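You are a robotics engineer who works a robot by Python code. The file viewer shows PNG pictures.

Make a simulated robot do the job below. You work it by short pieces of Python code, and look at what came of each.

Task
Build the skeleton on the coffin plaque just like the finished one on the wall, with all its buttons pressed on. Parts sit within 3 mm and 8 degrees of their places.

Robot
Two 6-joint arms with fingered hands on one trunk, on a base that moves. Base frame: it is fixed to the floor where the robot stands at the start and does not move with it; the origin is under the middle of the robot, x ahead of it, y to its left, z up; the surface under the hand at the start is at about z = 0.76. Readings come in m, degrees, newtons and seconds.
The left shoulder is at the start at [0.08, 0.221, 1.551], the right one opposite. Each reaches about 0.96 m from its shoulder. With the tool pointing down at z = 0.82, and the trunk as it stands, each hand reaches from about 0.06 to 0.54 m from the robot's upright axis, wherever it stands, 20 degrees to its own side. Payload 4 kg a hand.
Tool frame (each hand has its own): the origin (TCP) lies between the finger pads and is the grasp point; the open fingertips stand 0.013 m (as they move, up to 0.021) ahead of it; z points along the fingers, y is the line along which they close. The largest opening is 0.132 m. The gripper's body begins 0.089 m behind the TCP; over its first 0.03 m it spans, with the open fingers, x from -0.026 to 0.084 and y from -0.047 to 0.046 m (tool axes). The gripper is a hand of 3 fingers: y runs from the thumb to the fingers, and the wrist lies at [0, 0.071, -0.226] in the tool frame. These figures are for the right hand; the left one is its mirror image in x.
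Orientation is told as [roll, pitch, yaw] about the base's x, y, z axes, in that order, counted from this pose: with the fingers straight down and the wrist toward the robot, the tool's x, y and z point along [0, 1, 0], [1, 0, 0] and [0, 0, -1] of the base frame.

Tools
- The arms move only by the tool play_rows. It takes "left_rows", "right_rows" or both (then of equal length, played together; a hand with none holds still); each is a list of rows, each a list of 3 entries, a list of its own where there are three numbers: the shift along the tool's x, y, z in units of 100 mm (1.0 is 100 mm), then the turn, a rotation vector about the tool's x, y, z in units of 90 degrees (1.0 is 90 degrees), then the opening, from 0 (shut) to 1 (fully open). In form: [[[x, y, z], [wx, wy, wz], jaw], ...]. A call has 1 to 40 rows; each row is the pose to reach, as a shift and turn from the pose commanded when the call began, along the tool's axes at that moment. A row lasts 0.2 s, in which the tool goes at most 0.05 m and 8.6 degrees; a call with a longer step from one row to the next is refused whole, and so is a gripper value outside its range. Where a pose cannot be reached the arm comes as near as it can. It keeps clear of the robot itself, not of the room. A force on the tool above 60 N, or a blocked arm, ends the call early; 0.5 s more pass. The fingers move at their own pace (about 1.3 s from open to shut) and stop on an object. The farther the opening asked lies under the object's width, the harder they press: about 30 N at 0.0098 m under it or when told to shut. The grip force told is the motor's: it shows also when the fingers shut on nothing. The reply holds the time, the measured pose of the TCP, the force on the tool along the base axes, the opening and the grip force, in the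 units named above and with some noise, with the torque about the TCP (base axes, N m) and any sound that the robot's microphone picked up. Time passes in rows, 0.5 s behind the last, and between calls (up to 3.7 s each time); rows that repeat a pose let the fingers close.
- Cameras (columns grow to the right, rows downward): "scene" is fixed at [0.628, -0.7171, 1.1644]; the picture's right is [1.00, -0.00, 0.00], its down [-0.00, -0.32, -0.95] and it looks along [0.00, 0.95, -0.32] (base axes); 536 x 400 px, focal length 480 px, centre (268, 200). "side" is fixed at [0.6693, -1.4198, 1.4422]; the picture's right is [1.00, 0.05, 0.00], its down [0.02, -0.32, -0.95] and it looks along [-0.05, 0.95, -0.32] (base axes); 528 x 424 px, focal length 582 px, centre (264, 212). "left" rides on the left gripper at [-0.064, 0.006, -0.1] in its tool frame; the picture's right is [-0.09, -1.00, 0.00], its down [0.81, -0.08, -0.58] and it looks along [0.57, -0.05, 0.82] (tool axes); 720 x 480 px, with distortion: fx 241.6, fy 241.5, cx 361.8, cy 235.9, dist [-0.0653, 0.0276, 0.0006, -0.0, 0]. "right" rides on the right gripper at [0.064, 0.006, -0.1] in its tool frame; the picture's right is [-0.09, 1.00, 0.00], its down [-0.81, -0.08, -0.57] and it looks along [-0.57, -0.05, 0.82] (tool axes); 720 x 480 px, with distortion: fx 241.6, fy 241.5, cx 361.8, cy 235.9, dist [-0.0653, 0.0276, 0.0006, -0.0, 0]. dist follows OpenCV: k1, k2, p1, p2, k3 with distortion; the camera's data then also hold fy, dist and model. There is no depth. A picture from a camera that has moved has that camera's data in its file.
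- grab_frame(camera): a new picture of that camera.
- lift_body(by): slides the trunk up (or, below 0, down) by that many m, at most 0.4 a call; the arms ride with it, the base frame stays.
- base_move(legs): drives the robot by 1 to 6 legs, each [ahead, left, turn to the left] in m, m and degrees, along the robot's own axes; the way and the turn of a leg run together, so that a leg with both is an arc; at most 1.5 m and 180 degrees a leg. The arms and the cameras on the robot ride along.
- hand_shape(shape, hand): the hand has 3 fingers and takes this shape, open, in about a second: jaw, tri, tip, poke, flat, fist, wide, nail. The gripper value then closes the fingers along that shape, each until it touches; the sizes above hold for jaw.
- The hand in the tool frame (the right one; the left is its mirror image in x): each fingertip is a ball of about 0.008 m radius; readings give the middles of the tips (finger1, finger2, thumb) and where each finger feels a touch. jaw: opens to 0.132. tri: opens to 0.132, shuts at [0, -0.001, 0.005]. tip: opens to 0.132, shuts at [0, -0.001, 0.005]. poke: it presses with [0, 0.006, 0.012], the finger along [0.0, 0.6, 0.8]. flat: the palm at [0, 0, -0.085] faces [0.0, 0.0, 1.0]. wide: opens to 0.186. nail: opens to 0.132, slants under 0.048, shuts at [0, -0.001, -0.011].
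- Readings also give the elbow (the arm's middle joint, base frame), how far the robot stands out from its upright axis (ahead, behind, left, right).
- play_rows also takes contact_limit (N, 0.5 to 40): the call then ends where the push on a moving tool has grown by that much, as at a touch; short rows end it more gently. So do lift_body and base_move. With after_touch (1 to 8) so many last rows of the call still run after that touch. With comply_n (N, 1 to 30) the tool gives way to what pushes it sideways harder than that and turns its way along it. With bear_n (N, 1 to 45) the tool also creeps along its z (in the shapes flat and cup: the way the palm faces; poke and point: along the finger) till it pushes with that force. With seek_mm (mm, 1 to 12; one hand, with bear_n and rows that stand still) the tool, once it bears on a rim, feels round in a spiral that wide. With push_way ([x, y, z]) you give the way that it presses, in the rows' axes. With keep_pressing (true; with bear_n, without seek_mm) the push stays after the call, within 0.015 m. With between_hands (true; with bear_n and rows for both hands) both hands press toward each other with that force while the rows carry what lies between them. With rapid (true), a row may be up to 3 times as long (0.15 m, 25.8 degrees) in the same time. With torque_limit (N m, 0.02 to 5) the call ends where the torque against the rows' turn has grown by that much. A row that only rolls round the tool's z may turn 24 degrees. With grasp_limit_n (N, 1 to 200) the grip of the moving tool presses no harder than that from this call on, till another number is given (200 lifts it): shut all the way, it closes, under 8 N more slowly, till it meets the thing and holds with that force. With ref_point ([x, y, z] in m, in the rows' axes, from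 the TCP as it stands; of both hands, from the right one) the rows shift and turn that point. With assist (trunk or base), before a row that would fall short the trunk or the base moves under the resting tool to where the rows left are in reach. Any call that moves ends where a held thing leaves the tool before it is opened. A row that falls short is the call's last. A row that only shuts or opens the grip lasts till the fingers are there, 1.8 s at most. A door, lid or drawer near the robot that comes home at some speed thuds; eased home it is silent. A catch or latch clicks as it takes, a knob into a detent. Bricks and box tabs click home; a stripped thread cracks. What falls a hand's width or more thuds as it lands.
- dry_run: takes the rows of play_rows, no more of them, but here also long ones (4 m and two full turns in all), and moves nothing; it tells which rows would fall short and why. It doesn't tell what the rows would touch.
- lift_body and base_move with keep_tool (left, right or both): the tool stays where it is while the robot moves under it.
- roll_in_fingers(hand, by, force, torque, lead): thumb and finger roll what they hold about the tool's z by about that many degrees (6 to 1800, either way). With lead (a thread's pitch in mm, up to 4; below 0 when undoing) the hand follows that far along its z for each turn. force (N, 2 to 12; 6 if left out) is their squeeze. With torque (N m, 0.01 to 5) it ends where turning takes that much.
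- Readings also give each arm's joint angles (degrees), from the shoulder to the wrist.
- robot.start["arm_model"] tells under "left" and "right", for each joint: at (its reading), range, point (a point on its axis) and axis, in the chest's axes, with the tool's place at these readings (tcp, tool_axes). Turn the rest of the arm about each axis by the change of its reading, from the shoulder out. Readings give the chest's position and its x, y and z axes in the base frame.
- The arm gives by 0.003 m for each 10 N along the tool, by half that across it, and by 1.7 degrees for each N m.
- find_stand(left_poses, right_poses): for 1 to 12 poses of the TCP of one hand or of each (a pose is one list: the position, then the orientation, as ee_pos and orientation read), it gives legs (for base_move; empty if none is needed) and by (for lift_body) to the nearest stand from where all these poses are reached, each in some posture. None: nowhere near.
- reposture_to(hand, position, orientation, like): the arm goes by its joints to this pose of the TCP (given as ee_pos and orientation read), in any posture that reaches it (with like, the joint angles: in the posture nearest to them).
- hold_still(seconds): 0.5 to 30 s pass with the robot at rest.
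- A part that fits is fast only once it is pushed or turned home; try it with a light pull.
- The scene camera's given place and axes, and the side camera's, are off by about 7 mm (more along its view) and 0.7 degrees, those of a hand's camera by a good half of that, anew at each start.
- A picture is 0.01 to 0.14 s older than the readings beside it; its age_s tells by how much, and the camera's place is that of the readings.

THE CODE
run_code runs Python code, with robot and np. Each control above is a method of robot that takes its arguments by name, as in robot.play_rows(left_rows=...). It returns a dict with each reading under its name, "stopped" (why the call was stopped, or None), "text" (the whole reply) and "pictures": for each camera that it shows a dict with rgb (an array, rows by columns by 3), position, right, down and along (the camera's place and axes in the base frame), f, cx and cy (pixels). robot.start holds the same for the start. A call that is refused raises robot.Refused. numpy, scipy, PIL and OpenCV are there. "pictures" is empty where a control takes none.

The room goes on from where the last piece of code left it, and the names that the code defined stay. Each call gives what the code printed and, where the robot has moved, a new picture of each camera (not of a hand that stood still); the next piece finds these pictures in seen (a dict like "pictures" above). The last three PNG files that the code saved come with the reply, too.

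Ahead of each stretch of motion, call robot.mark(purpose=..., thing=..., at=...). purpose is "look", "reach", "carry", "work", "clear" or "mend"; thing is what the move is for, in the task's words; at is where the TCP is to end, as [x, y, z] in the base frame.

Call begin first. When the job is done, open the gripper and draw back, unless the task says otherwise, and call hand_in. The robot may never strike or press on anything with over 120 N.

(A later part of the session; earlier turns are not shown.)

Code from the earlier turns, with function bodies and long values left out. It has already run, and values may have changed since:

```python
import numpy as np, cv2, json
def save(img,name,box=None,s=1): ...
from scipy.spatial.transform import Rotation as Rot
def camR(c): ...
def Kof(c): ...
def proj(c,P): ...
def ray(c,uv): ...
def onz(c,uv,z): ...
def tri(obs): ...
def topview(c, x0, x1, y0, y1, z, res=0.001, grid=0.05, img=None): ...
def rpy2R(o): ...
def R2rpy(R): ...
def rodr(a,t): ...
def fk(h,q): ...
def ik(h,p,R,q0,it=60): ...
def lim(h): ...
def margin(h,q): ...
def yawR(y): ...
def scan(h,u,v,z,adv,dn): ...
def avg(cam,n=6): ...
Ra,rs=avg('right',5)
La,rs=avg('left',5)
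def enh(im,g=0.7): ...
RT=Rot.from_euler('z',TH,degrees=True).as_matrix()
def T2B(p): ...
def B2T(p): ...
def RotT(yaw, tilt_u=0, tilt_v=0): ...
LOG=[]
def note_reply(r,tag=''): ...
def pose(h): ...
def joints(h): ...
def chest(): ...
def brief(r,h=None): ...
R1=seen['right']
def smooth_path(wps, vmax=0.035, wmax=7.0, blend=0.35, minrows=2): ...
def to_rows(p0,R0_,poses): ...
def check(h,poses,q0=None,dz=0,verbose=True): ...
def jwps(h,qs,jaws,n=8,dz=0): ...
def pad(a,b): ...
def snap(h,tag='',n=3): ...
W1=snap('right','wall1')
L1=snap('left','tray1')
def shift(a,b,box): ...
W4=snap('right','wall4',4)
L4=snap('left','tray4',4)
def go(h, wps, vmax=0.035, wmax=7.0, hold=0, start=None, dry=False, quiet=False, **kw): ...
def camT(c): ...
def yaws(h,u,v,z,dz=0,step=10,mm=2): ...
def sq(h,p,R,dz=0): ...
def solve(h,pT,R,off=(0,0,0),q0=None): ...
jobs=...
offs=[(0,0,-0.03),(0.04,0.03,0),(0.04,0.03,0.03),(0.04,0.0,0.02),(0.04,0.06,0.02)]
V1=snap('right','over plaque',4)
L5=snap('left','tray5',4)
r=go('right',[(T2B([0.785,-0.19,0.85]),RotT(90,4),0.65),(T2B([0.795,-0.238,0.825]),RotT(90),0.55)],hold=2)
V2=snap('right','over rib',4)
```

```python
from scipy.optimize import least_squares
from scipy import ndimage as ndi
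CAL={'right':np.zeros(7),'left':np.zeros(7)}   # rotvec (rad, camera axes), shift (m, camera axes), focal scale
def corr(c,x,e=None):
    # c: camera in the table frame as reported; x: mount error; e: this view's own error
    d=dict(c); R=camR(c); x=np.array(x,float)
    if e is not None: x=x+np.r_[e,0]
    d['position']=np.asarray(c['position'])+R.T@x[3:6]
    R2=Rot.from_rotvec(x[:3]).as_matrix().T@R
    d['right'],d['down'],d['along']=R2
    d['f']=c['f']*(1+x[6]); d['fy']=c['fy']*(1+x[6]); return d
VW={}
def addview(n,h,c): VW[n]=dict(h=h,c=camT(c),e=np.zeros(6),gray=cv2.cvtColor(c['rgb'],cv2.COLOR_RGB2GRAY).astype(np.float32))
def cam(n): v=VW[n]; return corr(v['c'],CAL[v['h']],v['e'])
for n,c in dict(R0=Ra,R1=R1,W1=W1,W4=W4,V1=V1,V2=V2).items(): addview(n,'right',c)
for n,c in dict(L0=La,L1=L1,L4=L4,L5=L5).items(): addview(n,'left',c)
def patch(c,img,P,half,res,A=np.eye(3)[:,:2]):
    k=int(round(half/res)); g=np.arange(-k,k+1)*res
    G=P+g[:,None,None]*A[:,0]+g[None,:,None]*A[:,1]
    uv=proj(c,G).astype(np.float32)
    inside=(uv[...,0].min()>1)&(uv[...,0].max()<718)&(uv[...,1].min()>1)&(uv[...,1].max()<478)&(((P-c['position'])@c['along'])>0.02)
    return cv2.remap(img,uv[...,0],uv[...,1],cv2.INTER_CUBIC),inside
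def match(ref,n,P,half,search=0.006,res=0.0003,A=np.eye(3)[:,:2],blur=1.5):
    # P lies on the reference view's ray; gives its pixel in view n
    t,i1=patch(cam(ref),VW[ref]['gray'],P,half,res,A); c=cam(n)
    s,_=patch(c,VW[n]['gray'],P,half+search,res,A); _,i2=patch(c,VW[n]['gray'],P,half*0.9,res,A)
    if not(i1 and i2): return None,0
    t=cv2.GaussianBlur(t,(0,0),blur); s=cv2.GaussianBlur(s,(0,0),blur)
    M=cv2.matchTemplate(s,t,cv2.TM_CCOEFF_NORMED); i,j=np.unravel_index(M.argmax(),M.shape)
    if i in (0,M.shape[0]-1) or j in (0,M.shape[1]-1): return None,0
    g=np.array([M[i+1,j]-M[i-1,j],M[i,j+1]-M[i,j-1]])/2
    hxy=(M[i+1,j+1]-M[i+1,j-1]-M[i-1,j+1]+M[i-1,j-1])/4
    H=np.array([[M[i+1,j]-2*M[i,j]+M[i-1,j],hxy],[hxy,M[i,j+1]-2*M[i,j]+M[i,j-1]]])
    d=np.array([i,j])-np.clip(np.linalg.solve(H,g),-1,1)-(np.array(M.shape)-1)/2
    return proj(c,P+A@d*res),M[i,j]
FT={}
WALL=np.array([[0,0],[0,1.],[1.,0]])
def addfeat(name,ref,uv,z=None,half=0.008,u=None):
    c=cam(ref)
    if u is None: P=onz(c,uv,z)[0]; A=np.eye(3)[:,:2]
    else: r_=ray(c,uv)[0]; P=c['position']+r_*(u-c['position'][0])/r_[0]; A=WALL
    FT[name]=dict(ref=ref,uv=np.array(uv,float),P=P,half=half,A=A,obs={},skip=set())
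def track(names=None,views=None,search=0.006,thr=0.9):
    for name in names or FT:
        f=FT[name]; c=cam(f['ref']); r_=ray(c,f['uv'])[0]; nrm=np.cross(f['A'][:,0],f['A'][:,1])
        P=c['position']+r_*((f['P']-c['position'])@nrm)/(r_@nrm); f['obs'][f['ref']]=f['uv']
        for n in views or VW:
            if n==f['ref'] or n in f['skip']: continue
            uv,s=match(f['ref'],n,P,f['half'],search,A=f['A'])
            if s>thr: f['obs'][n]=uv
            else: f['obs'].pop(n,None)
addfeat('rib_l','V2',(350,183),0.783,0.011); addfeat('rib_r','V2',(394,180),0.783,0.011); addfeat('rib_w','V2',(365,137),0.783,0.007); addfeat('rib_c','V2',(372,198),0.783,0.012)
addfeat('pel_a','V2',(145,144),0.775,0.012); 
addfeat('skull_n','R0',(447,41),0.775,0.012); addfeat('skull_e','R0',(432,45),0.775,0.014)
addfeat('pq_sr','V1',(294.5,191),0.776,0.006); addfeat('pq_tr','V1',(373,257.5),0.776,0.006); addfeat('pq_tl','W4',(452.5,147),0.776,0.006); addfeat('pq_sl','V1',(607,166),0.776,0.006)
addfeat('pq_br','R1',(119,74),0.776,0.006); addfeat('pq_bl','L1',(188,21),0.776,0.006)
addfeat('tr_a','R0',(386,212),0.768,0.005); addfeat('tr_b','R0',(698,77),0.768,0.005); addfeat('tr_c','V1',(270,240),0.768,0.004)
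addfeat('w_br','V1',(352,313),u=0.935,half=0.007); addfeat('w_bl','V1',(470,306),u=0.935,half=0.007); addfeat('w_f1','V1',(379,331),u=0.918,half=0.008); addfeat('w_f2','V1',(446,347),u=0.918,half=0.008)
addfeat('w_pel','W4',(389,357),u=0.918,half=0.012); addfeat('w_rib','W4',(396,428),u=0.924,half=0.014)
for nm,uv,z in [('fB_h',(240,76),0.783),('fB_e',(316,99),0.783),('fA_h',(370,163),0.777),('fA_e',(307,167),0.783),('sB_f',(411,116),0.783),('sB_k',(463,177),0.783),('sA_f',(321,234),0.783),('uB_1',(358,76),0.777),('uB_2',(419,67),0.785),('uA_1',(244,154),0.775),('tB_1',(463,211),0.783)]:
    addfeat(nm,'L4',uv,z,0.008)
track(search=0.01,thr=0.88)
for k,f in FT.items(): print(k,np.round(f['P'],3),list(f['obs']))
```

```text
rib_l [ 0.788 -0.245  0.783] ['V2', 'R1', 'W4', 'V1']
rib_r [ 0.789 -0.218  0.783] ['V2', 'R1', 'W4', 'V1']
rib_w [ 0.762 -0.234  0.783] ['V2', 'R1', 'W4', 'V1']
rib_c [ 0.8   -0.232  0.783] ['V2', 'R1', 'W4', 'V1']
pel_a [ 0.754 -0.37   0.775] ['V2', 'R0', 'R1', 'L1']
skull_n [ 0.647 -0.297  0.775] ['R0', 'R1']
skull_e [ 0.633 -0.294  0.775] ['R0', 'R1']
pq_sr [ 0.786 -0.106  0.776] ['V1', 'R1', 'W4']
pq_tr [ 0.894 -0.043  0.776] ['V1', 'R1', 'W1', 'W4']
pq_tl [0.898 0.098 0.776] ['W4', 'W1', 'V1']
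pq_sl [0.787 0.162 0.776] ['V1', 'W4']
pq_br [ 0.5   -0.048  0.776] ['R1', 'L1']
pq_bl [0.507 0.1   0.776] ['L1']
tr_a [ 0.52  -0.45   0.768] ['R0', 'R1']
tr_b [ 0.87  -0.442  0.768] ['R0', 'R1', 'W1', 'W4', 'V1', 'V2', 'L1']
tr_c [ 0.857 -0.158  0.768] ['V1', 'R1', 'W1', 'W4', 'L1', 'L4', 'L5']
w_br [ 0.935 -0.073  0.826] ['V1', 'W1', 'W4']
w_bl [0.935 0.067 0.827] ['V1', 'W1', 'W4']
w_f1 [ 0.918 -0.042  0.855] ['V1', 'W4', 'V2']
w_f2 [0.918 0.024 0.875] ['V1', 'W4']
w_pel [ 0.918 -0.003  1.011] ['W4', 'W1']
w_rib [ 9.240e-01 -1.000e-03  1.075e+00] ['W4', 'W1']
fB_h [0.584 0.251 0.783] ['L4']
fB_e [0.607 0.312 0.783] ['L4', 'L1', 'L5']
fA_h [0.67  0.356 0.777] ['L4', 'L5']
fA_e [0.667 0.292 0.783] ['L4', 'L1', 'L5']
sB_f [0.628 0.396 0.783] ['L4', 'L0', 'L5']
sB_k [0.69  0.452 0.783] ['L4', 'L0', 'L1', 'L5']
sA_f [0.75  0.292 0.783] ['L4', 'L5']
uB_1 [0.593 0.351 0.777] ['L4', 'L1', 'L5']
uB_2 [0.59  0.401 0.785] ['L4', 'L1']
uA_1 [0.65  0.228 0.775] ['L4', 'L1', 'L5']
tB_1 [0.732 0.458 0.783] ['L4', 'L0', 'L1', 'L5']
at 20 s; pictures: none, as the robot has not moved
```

```python
from scipy.sparse import lil_matrix
VSIG={}   # per-view (rad, m) trust; default below
EXTRA=[]  # extra residual functions of the CAL dict
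def BA(sr=np.radians(0.05),st=0.0004,spx=0.3,verbose=True,fs=0.003):
    fn=[k for k,f in FT.items() if len(f['obs'])>=2]; vn=list(VW)
    x0=np.r_[CAL['right'],CAL['left'],np.concatenate([VW[n]['e'] for n in vn]),np.concatenate([FT[k]['P'] for k in fn])]
    o=14+6*len(vn)
    byv={n:[(i,FT[k]['obs'][n],FT[k].get('w',1.0)) for i,k in enumerate(fn) if n in FT[k]['obs']] for n in vn}
    byv={n:(np.array([a[0] for a in l],int),np.array([a[1] for a in l]).reshape(-1,2),np.array([a[2] for a in l])) for n,l in byv.items()}
    pri=np.r_[[np.radians(0.5)]*3,[0.004]*3,fs]
    def res(x,raw=False):
        C={'right':x[:7],'left':x[7:14]}; Pts=x[o:].reshape(-1,3); out=[]; rr={}
        for i,n in enumerate(vn):
            e=x[14+6*i:20+6*i]; idx,uv,w=byv[n]
            if len(idx):
                d=proj(corr(VW[n]['c'],C[VW[n]['h']],e),Pts[idx])-uv; rr[n]=d
                d=d*w[:,None]/spx; a=np.linalg.norm(d,axis=1,keepdims=True); d=d*np.sqrt(np.log1p(a*a/4)*4/(a*a+1e-12))
                out.append(d.ravel())
            a,b=VSIG.get(n,(sr,st)); out.append(e/np.r_[[a]*3,[b]*3])
        out+= [x[:7]/pri,x[7:14]/pri]+[np.ravel(f(C)) for f in EXTRA]
        return rr if raw else np.concatenate(out)
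    m=len(res(x0)); Sp=lil_matrix((m,len(x0)),dtype=int); row=0
    for i,n in enumerate(vn):
        idx=byv[n][0]; hc=0 if VW[n]['h']=='right' else 7
        for j in idx:
            Sp[row:row+2,hc:hc+7]=1; Sp[row:row+2,14+6*i:20+6*i]=1; Sp[row:row+2,o+3*j:o+3*j+3]=1; row+=2
        Sp[row:row+6,14+6*i:20+6*i]=1; row+=6
    Sp[row:,:14]=1
    from scipy.optimize._numdiff import approx_derivative,group_columns
    Sp=Sp.tocsc(); grp=group_columns(Sp); x=x0.copy(); lam=1e-6; r0=res(x)
    for it in range(25):
        J=approx_derivative(res,x,method='2-point',abs_step=1e-6,sparsity=(Sp,grp),f0=r0).toarray(); H=J.T@J
        for _ in range(8):
            dx=-np.linalg.solve(H+lam*np.diag(np.diag(H)),J.T@r0); r1=res(x+dx)
            if r1@r1<r0@r0: break
            lam*=10
        else: break
        done=r0@r0-r1@r1<1e-2; x+=dx; r0=r1; lam/=5
        if done: break
    sd=np.sqrt(np.diag(np.linalg.inv(H)))
    CAL['right']=x[:7]; CAL['left']=x[7:14]
    for i,n in enumerate(vn): VW[n]['e']=x[14+6*i:20+6*i]
    for i,k in enumerate(fn): FT[k]['P']=x[o+3*i:o+3*i+3]; FT[k]['sd']=sd[o+3*i:o+3*i+3]
    rr=res(x,True)
    if verbose:
        print('cost %.1f of %d'%(r0@r0,m-len(x)))
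        for j,h in enumerate(('right','left')):
            print(h,'rot',np.round(np.degrees(CAL[h][:3]),2),'+-',np.round(np.degrees(sd[7*j:7*j+3]),2),'mm',np.round(CAL[h][3:6]*1e3,1),'+-',np.round(sd[7*j+3:7*j+6]*1e3,1),'f %.4f'%CAL[h][6])
        for n in (vn if verbose is True else verbose):
            if n in rr:
                d=np.linalg.norm(rr[n],axis=1); print(' ',n,len(d),'rms %.2f'%np.sqrt(np.mean(d**2)),'worst',fn[byv[n][0][d.argmax()]],'%.1f'%d.max(),'e',np.round(np.degrees(VW[n]['e'][:3]),2),np.round(VW[n]['e'][3:]*1e3,1))
VSIG['R1']=(np.radians(0.12),0.001)
BA(); track(search=0.004); BA()
for k,f in FT.items(): print(k,np.round(f['P'],4),np.round(f.get('sd',0)*1e3,1),len(f['obs']))
```

```text
cost 37.2 of 103
right rot [-0.42 -0.07  0.02] +- [0.11 0.09 0.07] mm [-3.8 -2.   0.8] +- [0.5 0.8 1.1] f -0.0012
left rot [0.45 0.02 0.44] +- [0.14 0.11 0.09] mm [-2.9  2.5 -4.5] +- [0.8 1.4 1.6] f -0.0008
  R0 5 rms 0.05 worst tr_b 0.1 e [0.   0.   0.01] [-0.1  0.  -0. ]
  R1 13 rms 0.12 worst tr_c 0.2 e [-0.01  0.02  0.06] [ 0.4 -0.5  0.1]
  W1 8 rms 0.13 worst tr_c 0.3 e [ 0.   -0.03 -0.04] [-0.3  0.1 -0.2]
  W4 16 rms 0.10 worst tr_c 0.2 e [ 0.01  0.01 -0.  ] [ 0.3 -0.3  0.4]
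  V1 14 rms 0.14 worst w_f1 0.3 e [-0.03 -0.01  0.  ] [-0.4  0.3 -0.7]
  V2 7 rms 0.10 worst tr_b 0.2 e [0.01 0.02 0.02] [ 0.4 -0.   0.5]
  L0 3 rms 0.08 worst sB_f 0.1 e [-0.    0.01  0.  ] [ 0.1 -0.   0.1]
  L1 11 rms 0.15 worst tr_c 0.3 e [-0.   -0.03  0.03] [ 0.2  0.1 -0.2]
  L4 11 rms 0.13 worst tr_c 0.4 e [-0.01  0.05 -0.04] [-0.1  0.2  0.2]
  L5 10 rms 0.07 worst fA_h 0.2 e [ 0.02 -0.03  0.01] [-0.2 -0.3 -0.1]
cost 38.1 of 105
right rot [-0.42 -0.1   0.03] +- [0.11 0.09 0.07] mm [-3.8 -2.1  0.8] +- [0.5 0.8 1.1] f -0.0011
left rot [0.45 0.02 0.44] +- [0.14 0.11 0.09] mm [-2.9  2.5 -4.4] +- [0.8 1.4 1.6] f -0.0008
  R0 5 rms 0.05 worst tr_b 0.1 e [0.   0.01 0.  ] [-0.1  0.  -0.1]
  R1 14 rms 0.12 worst tr_c 0.3 e [-0.02  0.03  0.05] [ 0.4 -0.5  0. ]
  W1 8 rms 0.14 worst tr_c 0.3 e [ 0.   -0.03 -0.04] [-0.3  0.1 -0.2]
  W4 15 rms 0.10 worst tr_c 0.2 e [0.01 0.01 0.  ] [ 0.3 -0.3  0.4]
  V1 13 rms 0.15 worst w_f1 0.3 e [-0.03 -0.01  0.01] [-0.4  0.3 -0.7]
  V2 7 rms 0.11 worst tr_b 0.2 e [0.01 0.01 0.02] [ 0.4 -0.1  0.5]
  L0 3 rms 0.09 worst sB_f 0.1 e [0.   0.01 0.  ] [ 0.  -0.   0.1]
  L1 11 rms 0.15 worst tr_c 0.3 e [-0.01 -0.03  0.03] [ 0.2  0.1 -0.2]
  L4 12 rms 0.12 worst tr_c 0.3 e [-0.01  0.05 -0.05] [-0.1  0.2  0.2]
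  L5 11 rms 0.07 worst fA_h 0.2 e [ 0.02 -0.03  0.02] [-0.2 -0.3 -0.1]
rib_l [ 0.7875 -0.2489  0.7822] [0.6 0.5 1.2] 4
rib_r [ 0.788  -0.2216  0.7823] [0.6 0.5 1.2] 4
rib_w [ 0.761  -0.2372  0.7821] [0.6 0.5 1.2] 4
rib_c [ 0.7991 -0.236   0.7822] [0.6 0.5 1.2] 4
pel_a [ 0.7527 -0.3715  0.7749] [0.7 0.8 1.4] 4
skull_n [ 0.6425 -0.2957  0.7748] [0.5 0.7 1.4] 3
skull_e [ 0.6286 -0.2925  0.775 ] [0.5 0.6 1.6] 2
pq_sr [ 0.785  -0.1102  0.7769] [0.7 0.5 1.3] 3
pq_tr [ 0.8937 -0.0477  0.7762] [0.9 0.6 1.6] 4
pq_tl [0.8984 0.0938 0.7756] [1.3 0.8 1.7] 3
pq_sl [0.7876 0.1584 0.7745] [1.6 1.8 2.2] 2
pq_br [ 0.4987 -0.0475  0.777 ] [0.6 0.6 1.4] 2
pq_bl [0.5068 0.1002 0.776 ] 0.0 1
tr_a [ 0.516  -0.4479  0.7695] [0.9 1.7 2.3] 2
tr_b [ 0.8634 -0.4399  0.7689] [1.1 1.1 1.5] 6
tr_c [ 0.8574 -0.1625  0.7679] [0.7 0.6 1.4] 7
w_br [ 0.9431 -0.0789  0.8228] [1.1 0.7 1.6] 4
w_bl [0.9441 0.0657 0.8234] [1.4 0.8 1.6] 3
w_f1 [ 0.9246 -0.0468  0.8533] [0.9 0.7 1.4] 3
w_f2 [0.9265 0.0217 0.8734] [3.4 0.9 1.7] 1
w_pel [ 0.9253 -0.0065  1.0112] [1.3 0.7 1.4] 2
w_rib [ 0.9314 -0.005   1.0773] [1.4 0.8 1.4] 2
fB_h [0.5809 0.2478 0.7836] [0.5 1.1 2.7] 2
fB_e [0.605  0.3097 0.7823] [0.6 0.7 2.7] 3
fA_h [0.6702 0.3543 0.7749] [0.9 0.6 3.2] 2
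fA_e [0.666  0.2889 0.783 ] [0.7 0.8 2.7] 3
sB_f [0.6263 0.3948 0.7846] [0.7 0.5 2.7] 3
sB_k [0.6902 0.4515 0.7844] [1.1 0.6 2.7] 4
sA_f [0.7494 0.2886 0.7837] [1.8 1.1 3.3] 2
uB_1 [0.5907 0.3489 0.7769] [0.6 0.5 2.8] 3
uB_2 [0.5884 0.3999 0.7897] [0.6 1.3 6.5] 2
uA_1 [0.6484 0.2235 0.7744] [0.6 1.  2.4] 3
tB_1 [0.7353 0.4601 0.7785] [1.3 0.7 2.7] 4
at 20 s; pictures: none, as the robot has not moved
```

```python
PEG=dict(eyeL=(0.850,0.038),eyeR=(0.850,0.010),shL=(0.782,0.066),shR=(0.781,-0.020),elL=(0.758,0.114),wrL=(0.803,0.118),elR=(0.754,-0.065),wrR=(0.710,-0.069),waist=(0.714,0.023),
 hipL=(0.678,0.052),hipR=(0.678,-0.004),knL=(0.619,0.092),knR=(0.610,-0.030),anL=(0.565,0.060),anR=(0.548,-0.021))
PEG={k:np.array(v+(0.776,)) for k,v in PEG.items()}
KIND={k:('eye' if k[:2]=='ey' else 'ankle' if k[:2]=='an' else 'wrist' if k[:2]=='wr' else 'joint') for k in PEG}
# sections: r (m), top (m over the plaque)
SH={'joint':np.array([0.0065,0.005,0.003,0.011,0.0018,0.023]),'wrist':np.array([0.0065,0.005,0.003,0.012,0.001,0.010]),'eye':np.array([0.0065,0.012,0.001,0.012,0.0018,0.023]),'ankle':np.array([0.0065,0.012,0.001,0.012,0.0018,0.021])}
def gold(rgb):
    a=rgb.astype(np.float32)+3; return (a[...,0]+a[...,1]-2*a[...,2])/a.sum(-1)
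def pegsd(rays,C,P,s):
    # signed angular distance (rad) of rays to the peg's outline
    out=None
    for k,(r_,z0,z1) in enumerate(((s[0],0,s[1]),(s[2],s[1],s[3]),(s[4],s[3],s[5]-s[4]))):
        b=rays[:,:2]/rays[:,2:3]; a=C[:2]+b*(P[2]-C[2])-P[:2]
        z=np.clip(-(a*b).sum(1)/((b*b).sum(1)+1e-9),z0,max(z0,z1)); d=a+b*z[:,None]; n=np.linalg.norm(d,axis=1)+1e-9
        sc=1/np.sqrt(1+((d*b).sum(1)/n)**2); d=(n-r_)*sc
        out=d if out is None else np.minimum(out,d)
    T=P+[0,0,s[5]-s[4]]-C; d=np.linalg.norm(np.cross(rays,T),axis=1)-s[4]
    return np.minimum(out,d)/np.linalg.norm(P-C)
def pegdata(n,k,pad=4):
    c=cam(n); P=PEG[k]; s=SH[KIND[k]]
    if (P-c['position'])@c['along']<0.03: return None
    th=np.linspace(0,6.28,12); G=np.array([[P[0]+0.0075*np.cos(t)*w,P[1]+0.0075*np.sin(t)*w,P[2]+z] for t in th for z,w in ((0,1),(s[1],1),(s[5],0.3))])
    uv=proj(c,G); x0,y0=np.floor(uv.min(0)-pad).astype(int); x1,y1=np.ceil(uv.max(0)+pad).astype(int)
    if x0<-2 or y0<-2 or x1>722 or y1>482: return None
    X,Y=np.meshgrid(np.arange(max(x0,0),min(x1,720)),np.arange(max(y0,0),min(y1,480))); UV=np.c_[X.ravel(),Y.ravel()]
    if 'gold' not in VW[n]: VW[n]['gold']=gold(VW[n]['c']['rgb'])
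    rays=ray(c,UV); keep=pegsd(rays,c['position'],P,s)*241<pad
    return dict(n=n,k=k,rays=rays[keep],C=c['position'],g=VW[n]['gold'][UV[keep,1],UV[keep,0]],UV=UV[keep],box=(max(x0,0),max(y0,0),x1,y1))
def pegres(d,P,s):
    m=1/(1+np.exp(np.clip(pegsd(d['rays'],d['C'],P,s)*241/0.5,-30,30)))
    A=np.c_[m,1-m]; co=np.linalg.solve(A.T@A+1e-6*np.eye(2),A.T@d['g']); d['co']=co
    return A@co-d['g']
def pegfit(n,k):
    d=pegdata(n,k,6)
    if d is None: return None
    r_=PEG[k]-d['C']; r_/=np.linalg.norm(r_); e1=np.cross(r_,[0,0,1.]); e1/=np.linalg.norm(e1); E=np.c_[e1,np.cross(r_,e1)]
    f=least_squares(lambda x:pegres(d,PEG[k]+E@x*1e-3,SH[KIND[k]]),[0,0],loss='soft_l1',f_scale=0.1)
    rms=np.sqrt(np.mean(f.fun**2)); con=d['co'][0]-d['co'][1]
    return proj(cam(n),PEG[k]+E@f.x*1e-3+[0,0,0.008]),rms/max(con,1e-3),d['co'],f.x
for n in VW:
    o=[]
    for k in PEG:
        f=pegfit(n,k)
        if f is not None and f[2][0]-f[2][1]>0.2: o.append('%s %.2f(%.1f,%.1f)'%(k,f[1],*f[3]))
    print(n,o)
# fingertips
def toolT(e): return B2T(e['p']),RT.T@e['R']
im=cv2.resize(enh(V2['rgb']),None,fx=3,fy=3,interpolation=cv2.INTER_CUBIC)
p,R=toolT(LOG[-1]); c=corr(VW['V2']['c'],CAL['right'])
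for t in LOG[-1]['tips']:
    Pw=p+R@np.array(t); u=proj(c,Pw); cv2.circle(im,tuple(np.round(u*3+1).astype(int)),int(3*241*0.008/np.linalg.norm(Pw-c['position'])),(255,0,0),1)
save(im,'a.png',(600,400,1700,950))
for e in LOG: print(e['tag'],np.round(e['R'].T@(e['cam']['position']-e['p'])*1e3,1))
```

```text
R0 []
R1 ['elR 0.11(-0.6,0.7)', 'wrR 0.14(0.9,-0.9)', 'knR 0.11(0.3,-1.2)', 'anR 0.12(0.3,-1.3)']
W1 []
W4 ['eyeL 0.10(1.4,-0.3)', 'eyeR 0.11(1.5,-0.4)', 'shL 0.07(-0.2,1.3)', 'shR 0.08(-0.6,0.6)', 'wrL 0.15(0.8,0.7)', 'elR 0.08(-0.3,0.1)']
V1 ['eyeL 0.13(1.4,-0.1)', 'eyeR 0.13(1.4,-0.2)', 'shL 0.20(-0.5,1.1)', 'shR 0.09(-0.9,0.4)', 'elL 0.08(1.0,0.4)', 'wrL 0.41(-0.4,1.2)', 'elR 0.10(-0.4,-0.1)', 'wrR 0.09(-0.6,0.5)', 'waist 0.10(-0.3,-0.5)']
V2 []
L0 []
L1 ['shL 0.38(1.2,-2.6)', 'elL 0.05(0.6,-2.8)', 'wrL 0.05(1.9,-2.5)', 'elR 0.15(0.3,-0.8)', 'wrR 0.19(0.2,-1.0)', 'waist 0.05(-0.0,-1.2)', 'hipL 0.05(0.4,-1.9)', 'hipR 0.05(0.6,-1.6)', 'knL 0.05(0.0,-0.2)', 'knR 0.05(0.1,-0.7)', 'anL 0.07(0.2,-0.1)', 'anR 0.07(-0.3,-1.4)']
L4 ['shR 0.05(1.6,-0.8)', 'elR 0.20(1.1,-1.5)', 'wrR 0.16(0.9,-1.7)', 'waist 0.05(0.7,-1.6)', 'hipL 0.06(0.8,-2.0)', 'hipR 0.06(1.1,-1.8)', 'knL 0.06(0.4,-0.9)']
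L5 ['eyeL 0.25(1.2,-2.2)', 'eyeR 0.29(1.0,-2.1)', 'shL 0.11(2.2,-1.9)', 'shR 0.05(1.1,-1.1)', 'elL 0.07(0.5,-3.0)', 'waist 0.06(0.3,-1.6)', 'hipL 0.07(0.3,-2.2)']
wall1 [ 65.3   6.8 -99.8]
tray1 [-64.    6.1 -99.6]
wall2 [ 63.1   4.6 -99. ]
tray2 [-65.2   5.1 -99.7]
wall3 [  64.3    5.2 -101.7]
tray3 [ -65.1    5.8 -100.8]
wall4 [  64.2    5.3 -101.6]
tray4 [ -65.1    5.8 -100.8]
over plaque [  64.6    6.2 -100.2]
tray5 [-63.5   5.8 -99.2]
over rib [  65.7    4.7 -100.6]
at 20 s; pictures: a.png
```

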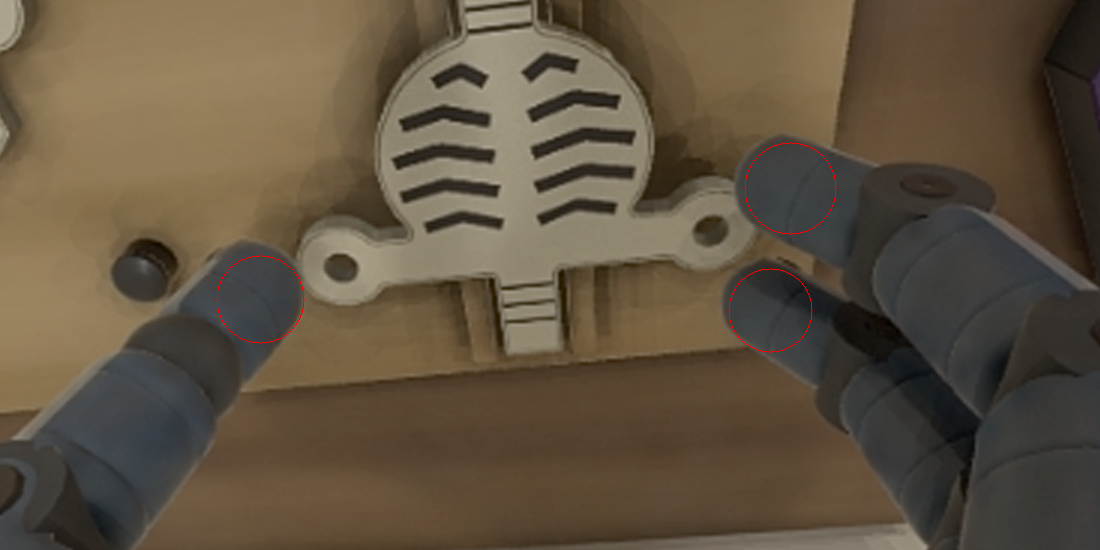

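```python
GOOD={'R1':['elR','wrR','knR','anR'],'W4':['eyeL','eyeR','shL','shR','wrL','elR'],'V1':['eyeL','eyeR','shR','elL','elR','wrR','waist'],'L1':['elL','wrL','waist','hipL','hipR','knL','knR','anL','anR','wrR','elR'],'L4':['shR','waist','hipL','hipR','knL'],'L5':['shR','elL','waist','hipL']}
def addpegs(n,ks,show=False):
    for k in ks:
        f=pegfit(n,k)
        if f is None: continue
        if k not in FT: FT[k]=dict(P=PEG[k]+[0,0,0.008],obs={},peg=True)
        FT[k]['obs'][n]=f[0]
        if show: print(n,k,'%.2f'%f[1],np.round(f[3],2))
def syncpegs():
    for k in PEG:
        if k in FT and len(FT[k]['obs'])>=2: PEG[k]=FT[k]['P']-[0,0,0.008]
for it in range(3):
    for n,ks in GOOD.items(): addpegs(n,ks)
    BA(verbose=False); syncpegs()
    for kind,free in (('joint',[0,1,2,3,4,5]),('wrist',[0,1,2,3]),('eye',[0,1,4,5]),('ankle',[0,1,4,5])):
        ds=[pegdata(n,k) for n,ks in GOOD.items() for k in ks if KIND[k]==kind and (n[0]!='L' or kind=='ankle')]; ds=[d for d in ds if d]
        ks=sorted({d['k'] for d in ds}); z0=np.mean([FT[k]['P'][2] for k in ('pq_sr','pq_tr','pq_tl','pq_br')])
        def rf(x):
            s=SH[kind].copy(); s[free]=x[:len(free)]*1e-3
            if kind in('eye','ankle'): s[3]=s[1]
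            xy=x[len(free):].reshape(-1,2)*1e-3
            return np.concatenate([pegres(d,np.r_[PEG[d['k']][:2]+xy[ks.index(d['k'])],z0],s) for d in ds]+[xy.ravel()*100])
        f=least_squares(rf,np.r_[SH[kind][free]*1e3,np.zeros(2*len(ks))],loss='soft_l1',f_scale=0.1); SH[kind][free]=f.x[:len(free)]*1e-3
        if kind in('eye','ankle'): SH[kind][3]=SH[kind][1]
    print(z0,{k:np.round(v*1e3,1).tolist() for k,v in SH.items()})
for n,ks in GOOD.items(): addpegs(n,ks)
BA(); syncpegs()
for k in PEG: print(k,np.round(PEG[k],4),np.round(FT[k].get('sd',0)*1e3,1),len(FT[k]['obs']))
for a,b in (('shL','shR'),('shL','waist'),('shR','waist'),('shL','elL'),('shR','elR'),('elL','wrL'),('elR','wrR'),('hipL','knL'),('hipR','knR'),('knL','anL'),('knR','anR'),('hipL','hipR'),('waist','hipL'),('waist','hipR'),('eyeL','eyeR')): print(a,b,'%.1f'%(1e3*np.linalg.norm((PEG[a]-PEG[b])[:2])))
```

```text
0.7761131417582201 {'joint': [6.7, 3.9, 3.1, 9.5, 2.0, 22.5], 'wrist': [6.6, 4.5, 3.4, 11.9, 1.0, 10.0], 'eye': [6.0, 11.0, 1.0, 11.0, 2.1, 22.4], 'ankle': [5.8, 12.4, 1.0, 12.4, 2.4, 22.0]}
0.7761597111361858 {'joint': [6.7, 3.9, 3.1, 9.5, 2.0, 22.5], 'wrist': [6.6, 4.4, 3.4, 11.9, 1.0, 10.0], 'eye': [6.0, 10.9, 1.0, 10.9, 2.1, 22.4], 'ankle': [5.8, 12.5, 1.0, 12.5, 2.4, 22.0]}
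0.7761647006279396 {'joint': [6.7, 3.9, 3.3, 9.1, 2.0, 22.5], 'wrist': [6.6, 4.4, 3.4, 11.9, 1.0, 10.0], 'eye': [6.0, 10.9, 1.0, 10.9, 2.1, 22.4], 'ankle': [5.8, 12.5, 1.0, 12.5, 2.4, 22.0]}
cost 45.4 of 136
right rot [-0.42 -0.1   0.07] +- [0.1  0.08 0.06] mm [-3.9 -2.1  0.9] +- [0.4 0.8 1. ] f -0.0008
left rot [ 0.43 -0.04  0.36] +- [0.12 0.1  0.08] mm [-2.3  1.6 -3.4] +- [0.7 1.  1.3] f -0.0012
  R0 5 rms 0.05 worst tr_b 0.1 e [0. 0. 0.] [-0.1  0.  -0.1]
  R1 18 rms 0.09 worst tr_c 0.2 e [-0.01  0.03  0.07] [ 0.7 -0.5 -0.1]
  W1 8 rms 0.14 worst tr_c 0.3 e [ 0.   -0.04 -0.04] [-0.4  0.1 -0.2]
  W4 20 rms 0.10 worst tr_c 0.3 e [0.01 0.01 0.  ] [ 0.2 -0.3  0.4]
  V1 20 rms 0.14 worst tr_b 0.3 e [-0.03  0.    0.01] [-0.3  0.3 -0.7]
  V2 7 rms 0.10 worst tr_b 0.2 e [0.02 0.02 0.01] [ 0.4 -0.1  0.5]
  L0 3 rms 0.14 worst tB_1 0.2 e [-0.    0.01  0.  ] [ 0.1 -0.1  0.1]
  L1 21 rms 0.12 worst uB_1 0.3 e [-0.   -0.04  0.05] [ 0.3  0.1 -0.2]
  L4 17 rms 0.11 worst waist 0.2 e [-0.02  0.06 -0.07] [-0.1  0.3  0.2]
  L5 15 rms 0.10 worst elL 0.2 e [ 0.02 -0.03  0.01] [-0.3 -0.3 -0.1]
eyeL [0.8506 0.0366 0.7764] [2.4 0.9 2.3] 2
eyeR [0.8499 0.0084 0.777 ] [2.4 0.7 2.4] 2
shL [0.782 0.066 0.776] 0.0 1
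shR [ 0.7796 -0.0195  0.7776] [0.5 0.5 1.1] 4
elL [0.7583 0.112  0.7775] [0.5 0.5 1.1] 3
wrL [0.802  0.1158 0.7773] [0.7 0.6 1.2] 2
elR [ 0.7535 -0.0645  0.7777] [0.5 0.4 1.1] 4
wrR [ 0.7094 -0.0681  0.7777] [0.5 0.4 1.2] 3
waist [0.7138 0.023  0.7778] [0.4 0.4 1.1] 4
hipL [0.6778 0.0511 0.7777] [0.5 1.2 1.5] 3
hipR [ 0.6773 -0.0044  0.7778] [0.6 1.6 1.7] 2
knL [0.6187 0.0933 0.7781] [0.5 1.4 1.8] 2
knR [ 0.6097 -0.0294  0.7776] [0.5 0.4 1.2] 2
anL [0.565 0.06  0.776] 0.0 1
anR [ 0.5483 -0.0205  0.7772] [0.6 0.5 1.2] 2
shL shR 85.5
shL waist 80.6
shR waist 78.3
shL elL 51.7
shR elR 52.0
elL wrL 43.9
elR wrR 44.2
hipL knL 72.6
hipR knR 72.1
knL anL 63.2
knR anR 62.0
hipL hipR 55.6
waist hipL 45.7
waist hipR 45.6
eyeL eyeR 28.2
at 20 s; pictures: none, as the robot has not moved
```

```python
def tv(n,u,v,z,half,res=0.0001,grid=0.01,hv=None):
    hv=hv or half; return enh(topview(cam(n),u-half,u+half,v-hv,v+hv,z,res,grid),0.8)
save(tv('V2',0.79,-0.236,0.7822,0.06),'a.png')
save(tv('L4',0.63,0.32,0.783,0.07,0.0002,0.02,0.12),'b.png')
save(tv('L4',0.745,0.34,0.779,0.085,0.0002,0.02,0.14),'c.png')
```

```text
at 20 s; pictures: a.png, b.png, c.png
```

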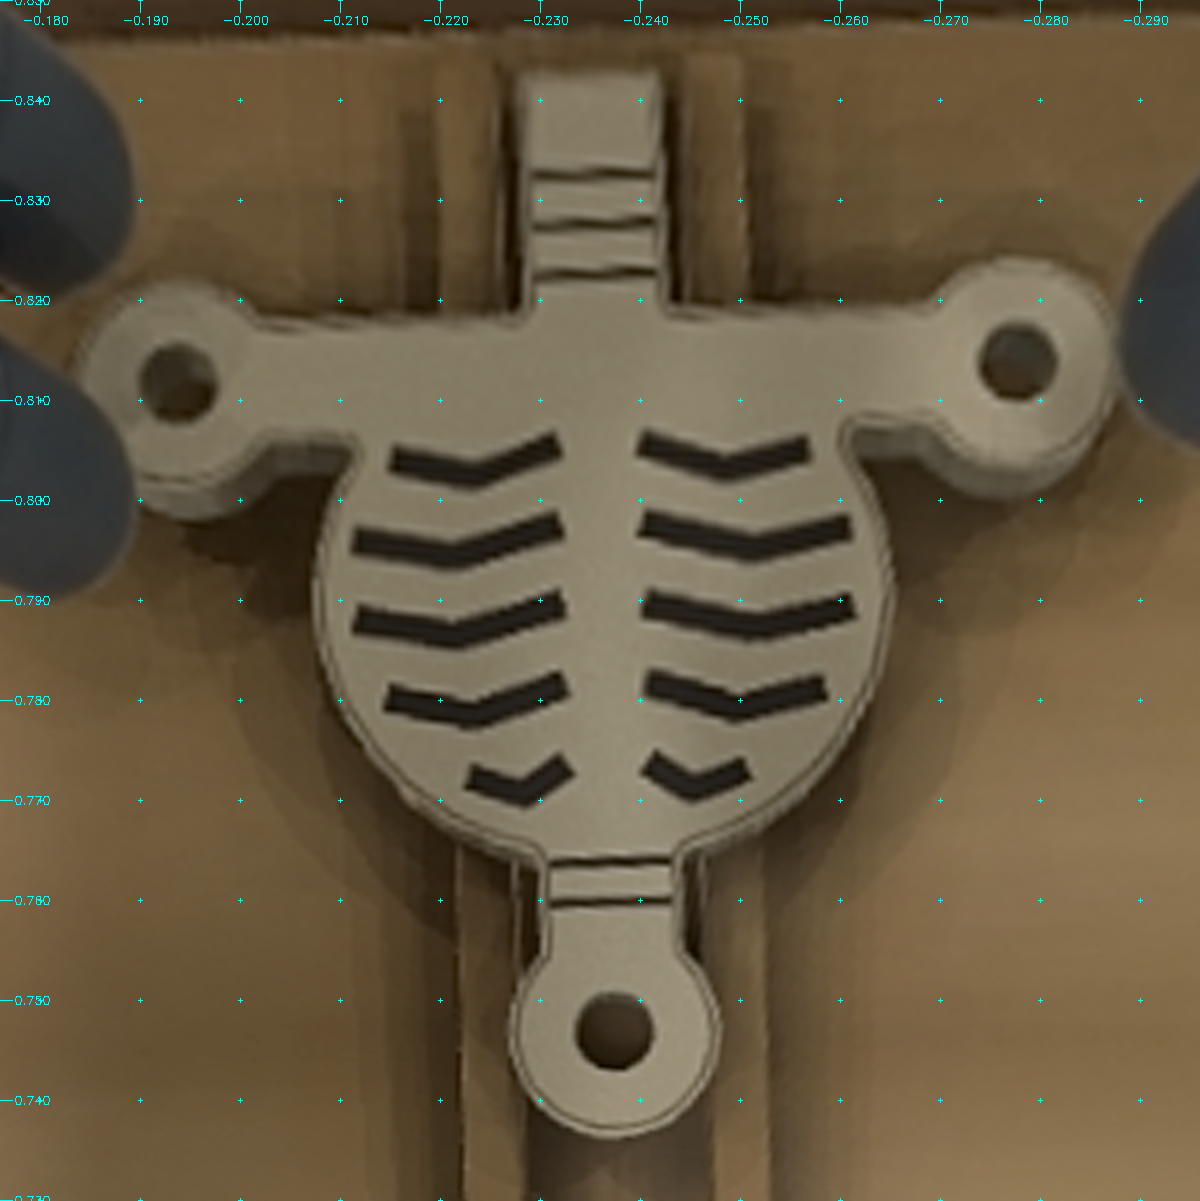

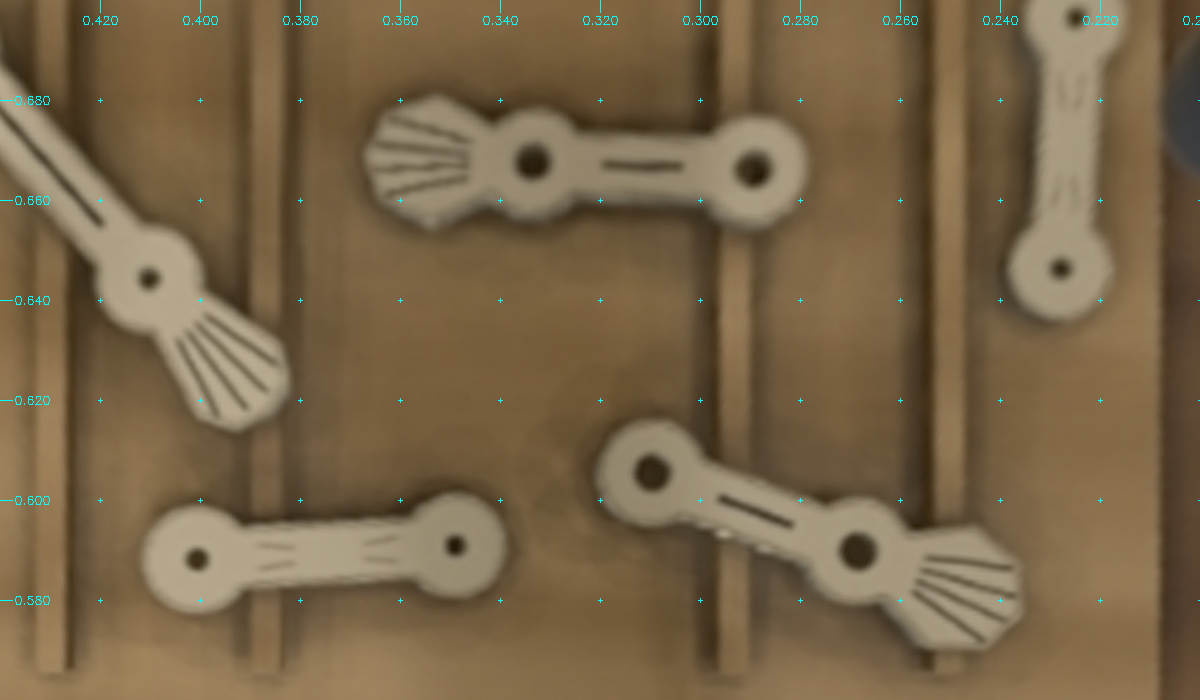

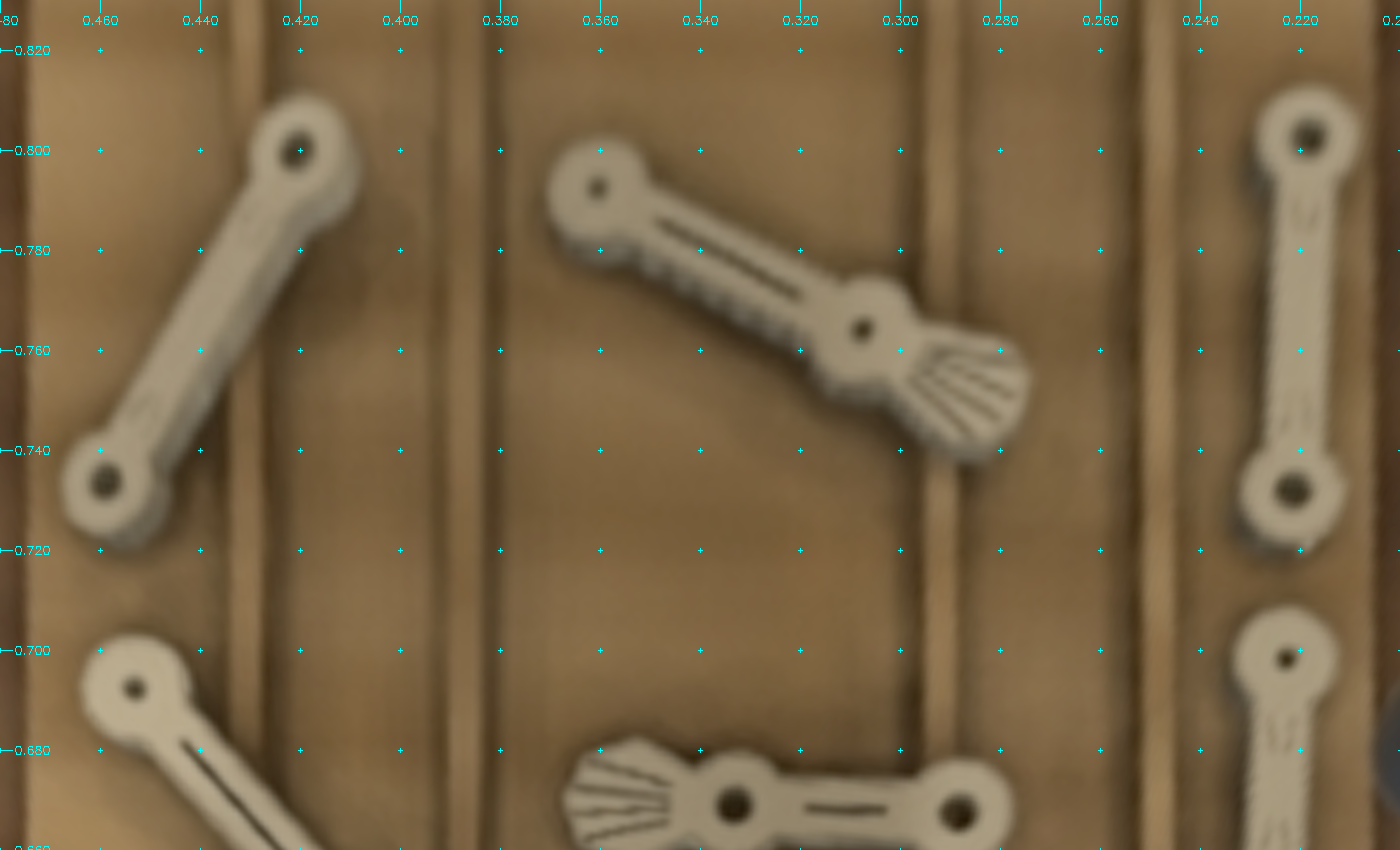

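```python
NOMp={'right':np.array([0.0644,0.0059,-0.1003]),'left':np.array([-0.0644,0.0059,-0.1003])}
NOMR={}
for h in ('left','right'):
    NOMR[h]=Rot.from_matrix([camR(e['cam'])@e['R'] for e in LOG if e['h']==h]).mean().as_matrix()
def fuse(c,h,p,R):
    # mean of the camera's own reported place and the one that the TCP reading gives
    d=dict(c); Rt=NOMR[h].T@camR(c); d['position']=0.5*(np.asarray(c['position'])+p+Rt.T@NOMp[h]); return d
def addview(n,h,c,p=None):
    if p is not None: c=fuse(c,h,np.asarray(p),None)
    old=VW.get(n,{})
    VW[n]=dict(h=h,c=camT(c),e=np.zeros(6),gray=cv2.cvtColor(c['rgb'],cv2.COLOR_RGB2GRAY).astype(np.float32))
tagmap={'wall1':'W1','tray1':'L1','wall4':'W4','tray4':'L4','over plaque':'V1','tray5':'L5','over rib':'V2'}
for e in LOG:
    if e['tag'] in tagmap: addview(tagmap[e['tag']],e['h'],e['cam'],e['p'])
addview('R0','right',Ra,robot.start['right_ee_pos']); addview('L0','left',La,robot.start['left_ee_pos']); addview('R1','right',R1,[0.7429,0.1365,0.9666])
BA(); syncpegs()
def toolof(n):
    v=VW[n]; c=corr(v['c'],np.zeros(7),v['e']); Rt=camR(c).T@NOMR[v['h']]
    return c['position']-Rt@NOMp[v['h']],Rt
def rpyT(R): return R2rpy(R)
print(toolof('V2')[0],rpyT(toolof('V2')[1]))

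# ---- edge models of the parts: x along the part, z up from its top face
TK=0.006
def circ(c,r,a0=0,a1=360,step=12,kind=0):
    a=np.radians(np.arange(a0,a1+1e-6-(step if a1-a0>=360 else 0),step)); n=np.c_[np.cos(a),np.sin(a)]
    return np.c_[np.array(c)+r*n,(-n if kind==1 else n),np.full(len(a),kind)]
def seg(a,b,step=0.002,kind=0):
    a=np.array(a,float);b=np.array(b,float);L=np.linalg.norm(b-a);t=(b-a)/L;s=np.linspace(0,1,max(2,int(L/step)))
    return np.c_[a+s[:,None]*(b-a),np.tile([t[1],-t[0]],(len(s),1)),np.full(len(s),kind)]   # material on the left
RE,RBIG,RSM,HW=0.0105,0.0039,0.0024,0.0065
def bone(L,rh,ext=False):
    E=[circ((-L/2,0),rh,kind=1,step=15),circ((L/2,0),rh,kind=1,step=15),circ((-L/2,0),RE,55,305),seg((-L/2+0.0115,-HW),(L/2-0.0115,-HW)),seg((L/2-0.0115,HW),(-L/2+0.0115,HW))]
    E+=[circ((L/2,0),RE,60,122),circ((L/2,0),RE,238,300)] if ext else [circ((L/2,0),RE,-125,125)]
    return dict(E=np.vstack(E),holes=np.array([[-L/2,0,0],[L/2,0,0]]))
MOD={'thigh':bone(0.072,RBIG),'fore':bone(0.044,RBIG,True),'upper':bone(0.052,RSM),'shin':bone(0.062,RSM,True)}
MOD['rib']=dict(holes=np.array([[0,0.042,0],[0,-0.042,0],[-0.066,0,0]]),E=np.vstack([circ((0,0.042),RBIG,kind=1,step=15),circ((0,-0.042),RBIG,kind=1,step=15),circ((-0.066,0),RBIG,kind=1,step=15),
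   circ((0,0.042),RE,-35,215),circ((0,-0.042),RE,145,395),circ((-0.066,0),RE,55,305),circ((-0.022,0),0.029,70,160,6),circ((-0.022,0),0.029,200,290,6)]))
def fingermask(n):
    v=VW[n]
    if 'fm' not in v:
        a=cv2.GaussianBlur(v['c']['rgb'],(0,0),1.0).astype(np.float32)
        m=(a[...,2]>a[...,0]*0.98)&(a[...,1]>a[...,0]*1.0)
        v['fm']=cv2.dilate(cv2.morphologyEx(m.astype(np.uint8),cv2.MORPH_OPEN,np.ones((5,5))),np.ones((7,7)))
    return v['fm']
def edgepts(c,M,p,R):
    E=M['E']; N=np.c_[E[:,2:4],np.zeros(len(E))]@R.T; Pl=np.c_[E[:,:2],np.zeros(len(E))]
    vw=c['position']-(p+Pl@R.T); sl=(N*vw).sum(1)/(vw@R[:,2])
    outer=E[:,4]==0
    Pl[:,2]=np.where(outer,np.where(sl>0,-TK+0.0005,-0.0005),0)
    return Pl,N,sl
def findedges(n,M,p,R,rng):
    c=cam(n); v=VW[n]
    if 'blue' not in v:
        a=v['c']['rgb'].astype(np.float32); v['blue']=0.5*(a[...,2]+a[...,1])
    Pl,N,sl=edgepts(c,M,p,R); W=p+Pl@R.T; u=proj(c,W)
    T=np.cross(R[:,2],N); t=proj(c,W+T*1e-4)-u; t/=np.linalg.norm(t,axis=1,keepdims=True); nn=np.c_[t[:,1],-t[:,0]]
    nn*=np.sign(((proj(c,W+N*1e-4)-u)*nn).sum(1))[:,None]
    s=np.arange(-rng-1,rng+1.01,0.25); G=u[:,None]+s[None,:,None]*nn[:,None]
    I=np.mean([ndi.map_coordinates(v['blue'],[G[...,1]+o*t[:,1:2],G[...,0]+o*t[:,0:1]],order=1,mode='nearest') for o in(-0.7,0,0.7)],0)
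    g=-ndi.gaussian_filter1d(I,2.4,axis=1,order=1)*4; g[:,:4]=0; g[:,-4:]=0
    i=np.clip(g.argmax(1),1,len(s)-2); k=np.arange(len(i)); a,b,cc=g[k,i-1],g[k,i],g[k,i+1]
    d=s[i]+0.25*np.clip(0.5*(a-cc)/np.minimum(a-2*b+cc,-1e-6),-1,1)
    fm=fingermask(n); ui=np.clip(np.round(u).astype(int),0,[719,479])
    ok=(b>4)&(i>4)&(i<len(s)-5)&(fm[ui[:,1],ui[:,0]]==0)&(u[:,0]>3)&(u[:,0]<716)&(u[:,1]>3)&(u[:,1]<476)
    w=np.where(M['E'][:,4]>0,1.0,np.where(sl>0.1,0.3,0.7))
    return dict(c=c,Pl=Pl[ok],u=(u+d[:,None]*nn)[ok],nn=nn[ok],w=w[ok],kind=M['E'][ok,4],n=n)
def fitpart(views,M,p,R,rngs=(6,4,2.5,2),st=np.radians(10),sz=0.01,show=None,inhand=False):
    # inhand: p,R are given in the tool frame and the part rides with the hand
    if isinstance(views,str): views=[views]
    p0,R0_=np.array(p,float),R.copy(); x=np.zeros(8)
    def ps(x,n=None):
        q,Q=p0+x[:3]*1e-3,R0_@Rot.from_rotvec(x[3:6]*0.01).as_matrix()
        if inhand and n: tp,tR=TP[n]; return tp+tR@q,tR@Q
        return q,Q
    TP={n:toolof(n) for n in views}
    for rng in rngs:
        D=[findedges(n,M,*ps(x,n),rng) for n in views]
        def rf(x):
            o=[]
            for d in D:
                q,Q=ps(x,d['n']); o.append((((proj(d['c'],q+d['Pl']@Q.T)-d['u'])*d['nn']).sum(1)+np.where(d['kind']==1,x[6],np.where(d['kind']==0,x[7],0)))*d['w']/0.3)
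            return np.concatenate(o+[x[3:5]*0.01/st,[x[2]*1e-3/sz,x[6]/0.5,x[7]/0.1]])
        f=least_squares(rf,x,loss='cauchy',f_scale=1.0 if rng<3 else 4.0); x=f.x
    q,Q=ps(x); sd=np.sqrt(np.diag(np.linalg.pinv(f.jac.T@f.jac)))
    info=dict(n=[len(d['u']) for d in D],med=round(float(np.median(np.abs(f.fun))*0.3),2),sd=np.round(sd[:6]*[1,1,1,.57,.57,.57],2).tolist(),bias=np.round(x[6:],2).tolist())
    if show:
        ims=[]
        for d in D:
            qq,QQ=ps(x,d['n']); Pl,_,_=edgepts(d['c'],M,qq,QQ); u=proj(d['c'],qq+Pl@QQ.T); x0,y0=np.maximum(0,u.min(0)-25).astype(int); x1,y1=(u.max(0)+25).astype(int)
            im=enh(d['c']['rgb'][y0:y1,x0:x1],0.8); s=min(8,800/max(im.shape[:2])); im=cv2.resize(im,None,fx=s,fy=s,interpolation=cv2.INTER_CUBIC)
            for a in u: cv2.circle(im,tuple(np.round((a-[x0,y0]+0.5)*s-0.5).astype(int)),1,(255,0,0),-1)
            for a in d['u']: cv2.circle(im,tuple(np.round((a-[x0,y0]+0.5)*s-0.5).astype(int)),1,(0,255,0),-1)
            ims.append(im)
        H=max(i.shape[0] for i in ims); save(np.hstack([np.pad(i,((0,H-i.shape[0]),(0,4),(0,0))) for i in ims[:2]]),show)
    return q,Q,info
def Rz(a): return Rot.from_euler('z',a,degrees=True).as_matrix()
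def eul(R): return np.round(Rot.from_matrix(R).as_euler('xyz',degrees=True),1)
for vs in (['V2'],['V2','V1','W4','R1']):
    p,R,info=fitpart(vs,MOD['rib'],[0.8128,-0.2358,0.7822],Rz(1.5),show='a.png'); print(np.round(p,4),eul(R),info)
RIB=(p,R)
```

```text
cost 33.1 of 136
right rot [-0.35 -0.07  0.08] +- [0.1  0.08 0.06] mm [-3.7 -2.3  1.5] +- [0.4 0.8 1. ] f -0.0007
left rot [ 0.41 -0.01  0.34] +- [0.12 0.1  0.08] mm [-2.5  1.2 -2.5] +- [0.7 1.  1.3] f 0.0000
  R0 5 rms 0.03 worst tr_b 0.0 e [0.01 0.01 0.  ] [ 0.1 -0.  -0.1]
  R1 18 rms 0.09 worst tr_c 0.3 e [-0.02 -0.01  0.04] [ 0.1 -0.7  0.7]
  W1 8 rms 0.11 worst tr_c 0.2 e [ 0.01 -0.02 -0.03] [-0.2  0.  -0.1]
  W4 20 rms 0.09 worst tr_c 0.2 e [-0.01 -0.   -0.  ] [0.  0.  0.2]
  V1 20 rms 0.13 worst w_f1 0.3 e [-0.03  0.01  0.01] [-0.1  0.2 -0.5]
  V2 7 rms 0.09 worst tr_b 0.2 e [ 0.02 -0.    0.01] [ 0.1 -0.1  0.4]
  L0 3 rms 0.02 worst tB_1 0.0 e [-0.01  0.   -0.  ] [0.  0.  0.1]
  L1 21 rms 0.11 worst uB_1 0.2 e [ 0.   -0.03  0.07] [ 0.3  0.  -0.1]
  L4 17 rms 0.11 worst shR 0.2 e [-0.01  0.05 -0.08] [-0.   0.2 -0.2]
  L5 15 rms 0.09 worst elL 0.2 e [ 0.01 -0.02  0.01] [-0.3 -0.3  0.3]
[ 0.7946896  -0.23772157  0.82424573] [-4.58215475e-02  1.63545726e-01  9.00722793e+01]
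[ 0.8133 -0.2352  0.7811] [-0.1  0.3  1.4] {'n': [148], 'med': 0.08, 'sd': [0.07, 0.04, 0.12, 0.11, 0.37, 0.04], 'bias': [-0.11, 0.03]}
[ 0.8134 -0.2352  0.7811] [-0.1  0.2  1.4] {'n': [148, 139, 161, 147], 'med': 0.12, 'sd': [0.03, 0.04, 0.05, 0.06, 0.06, 0.04], 'bias': [0.01, -0.03]}
at 20 s; pictures: a.png
```

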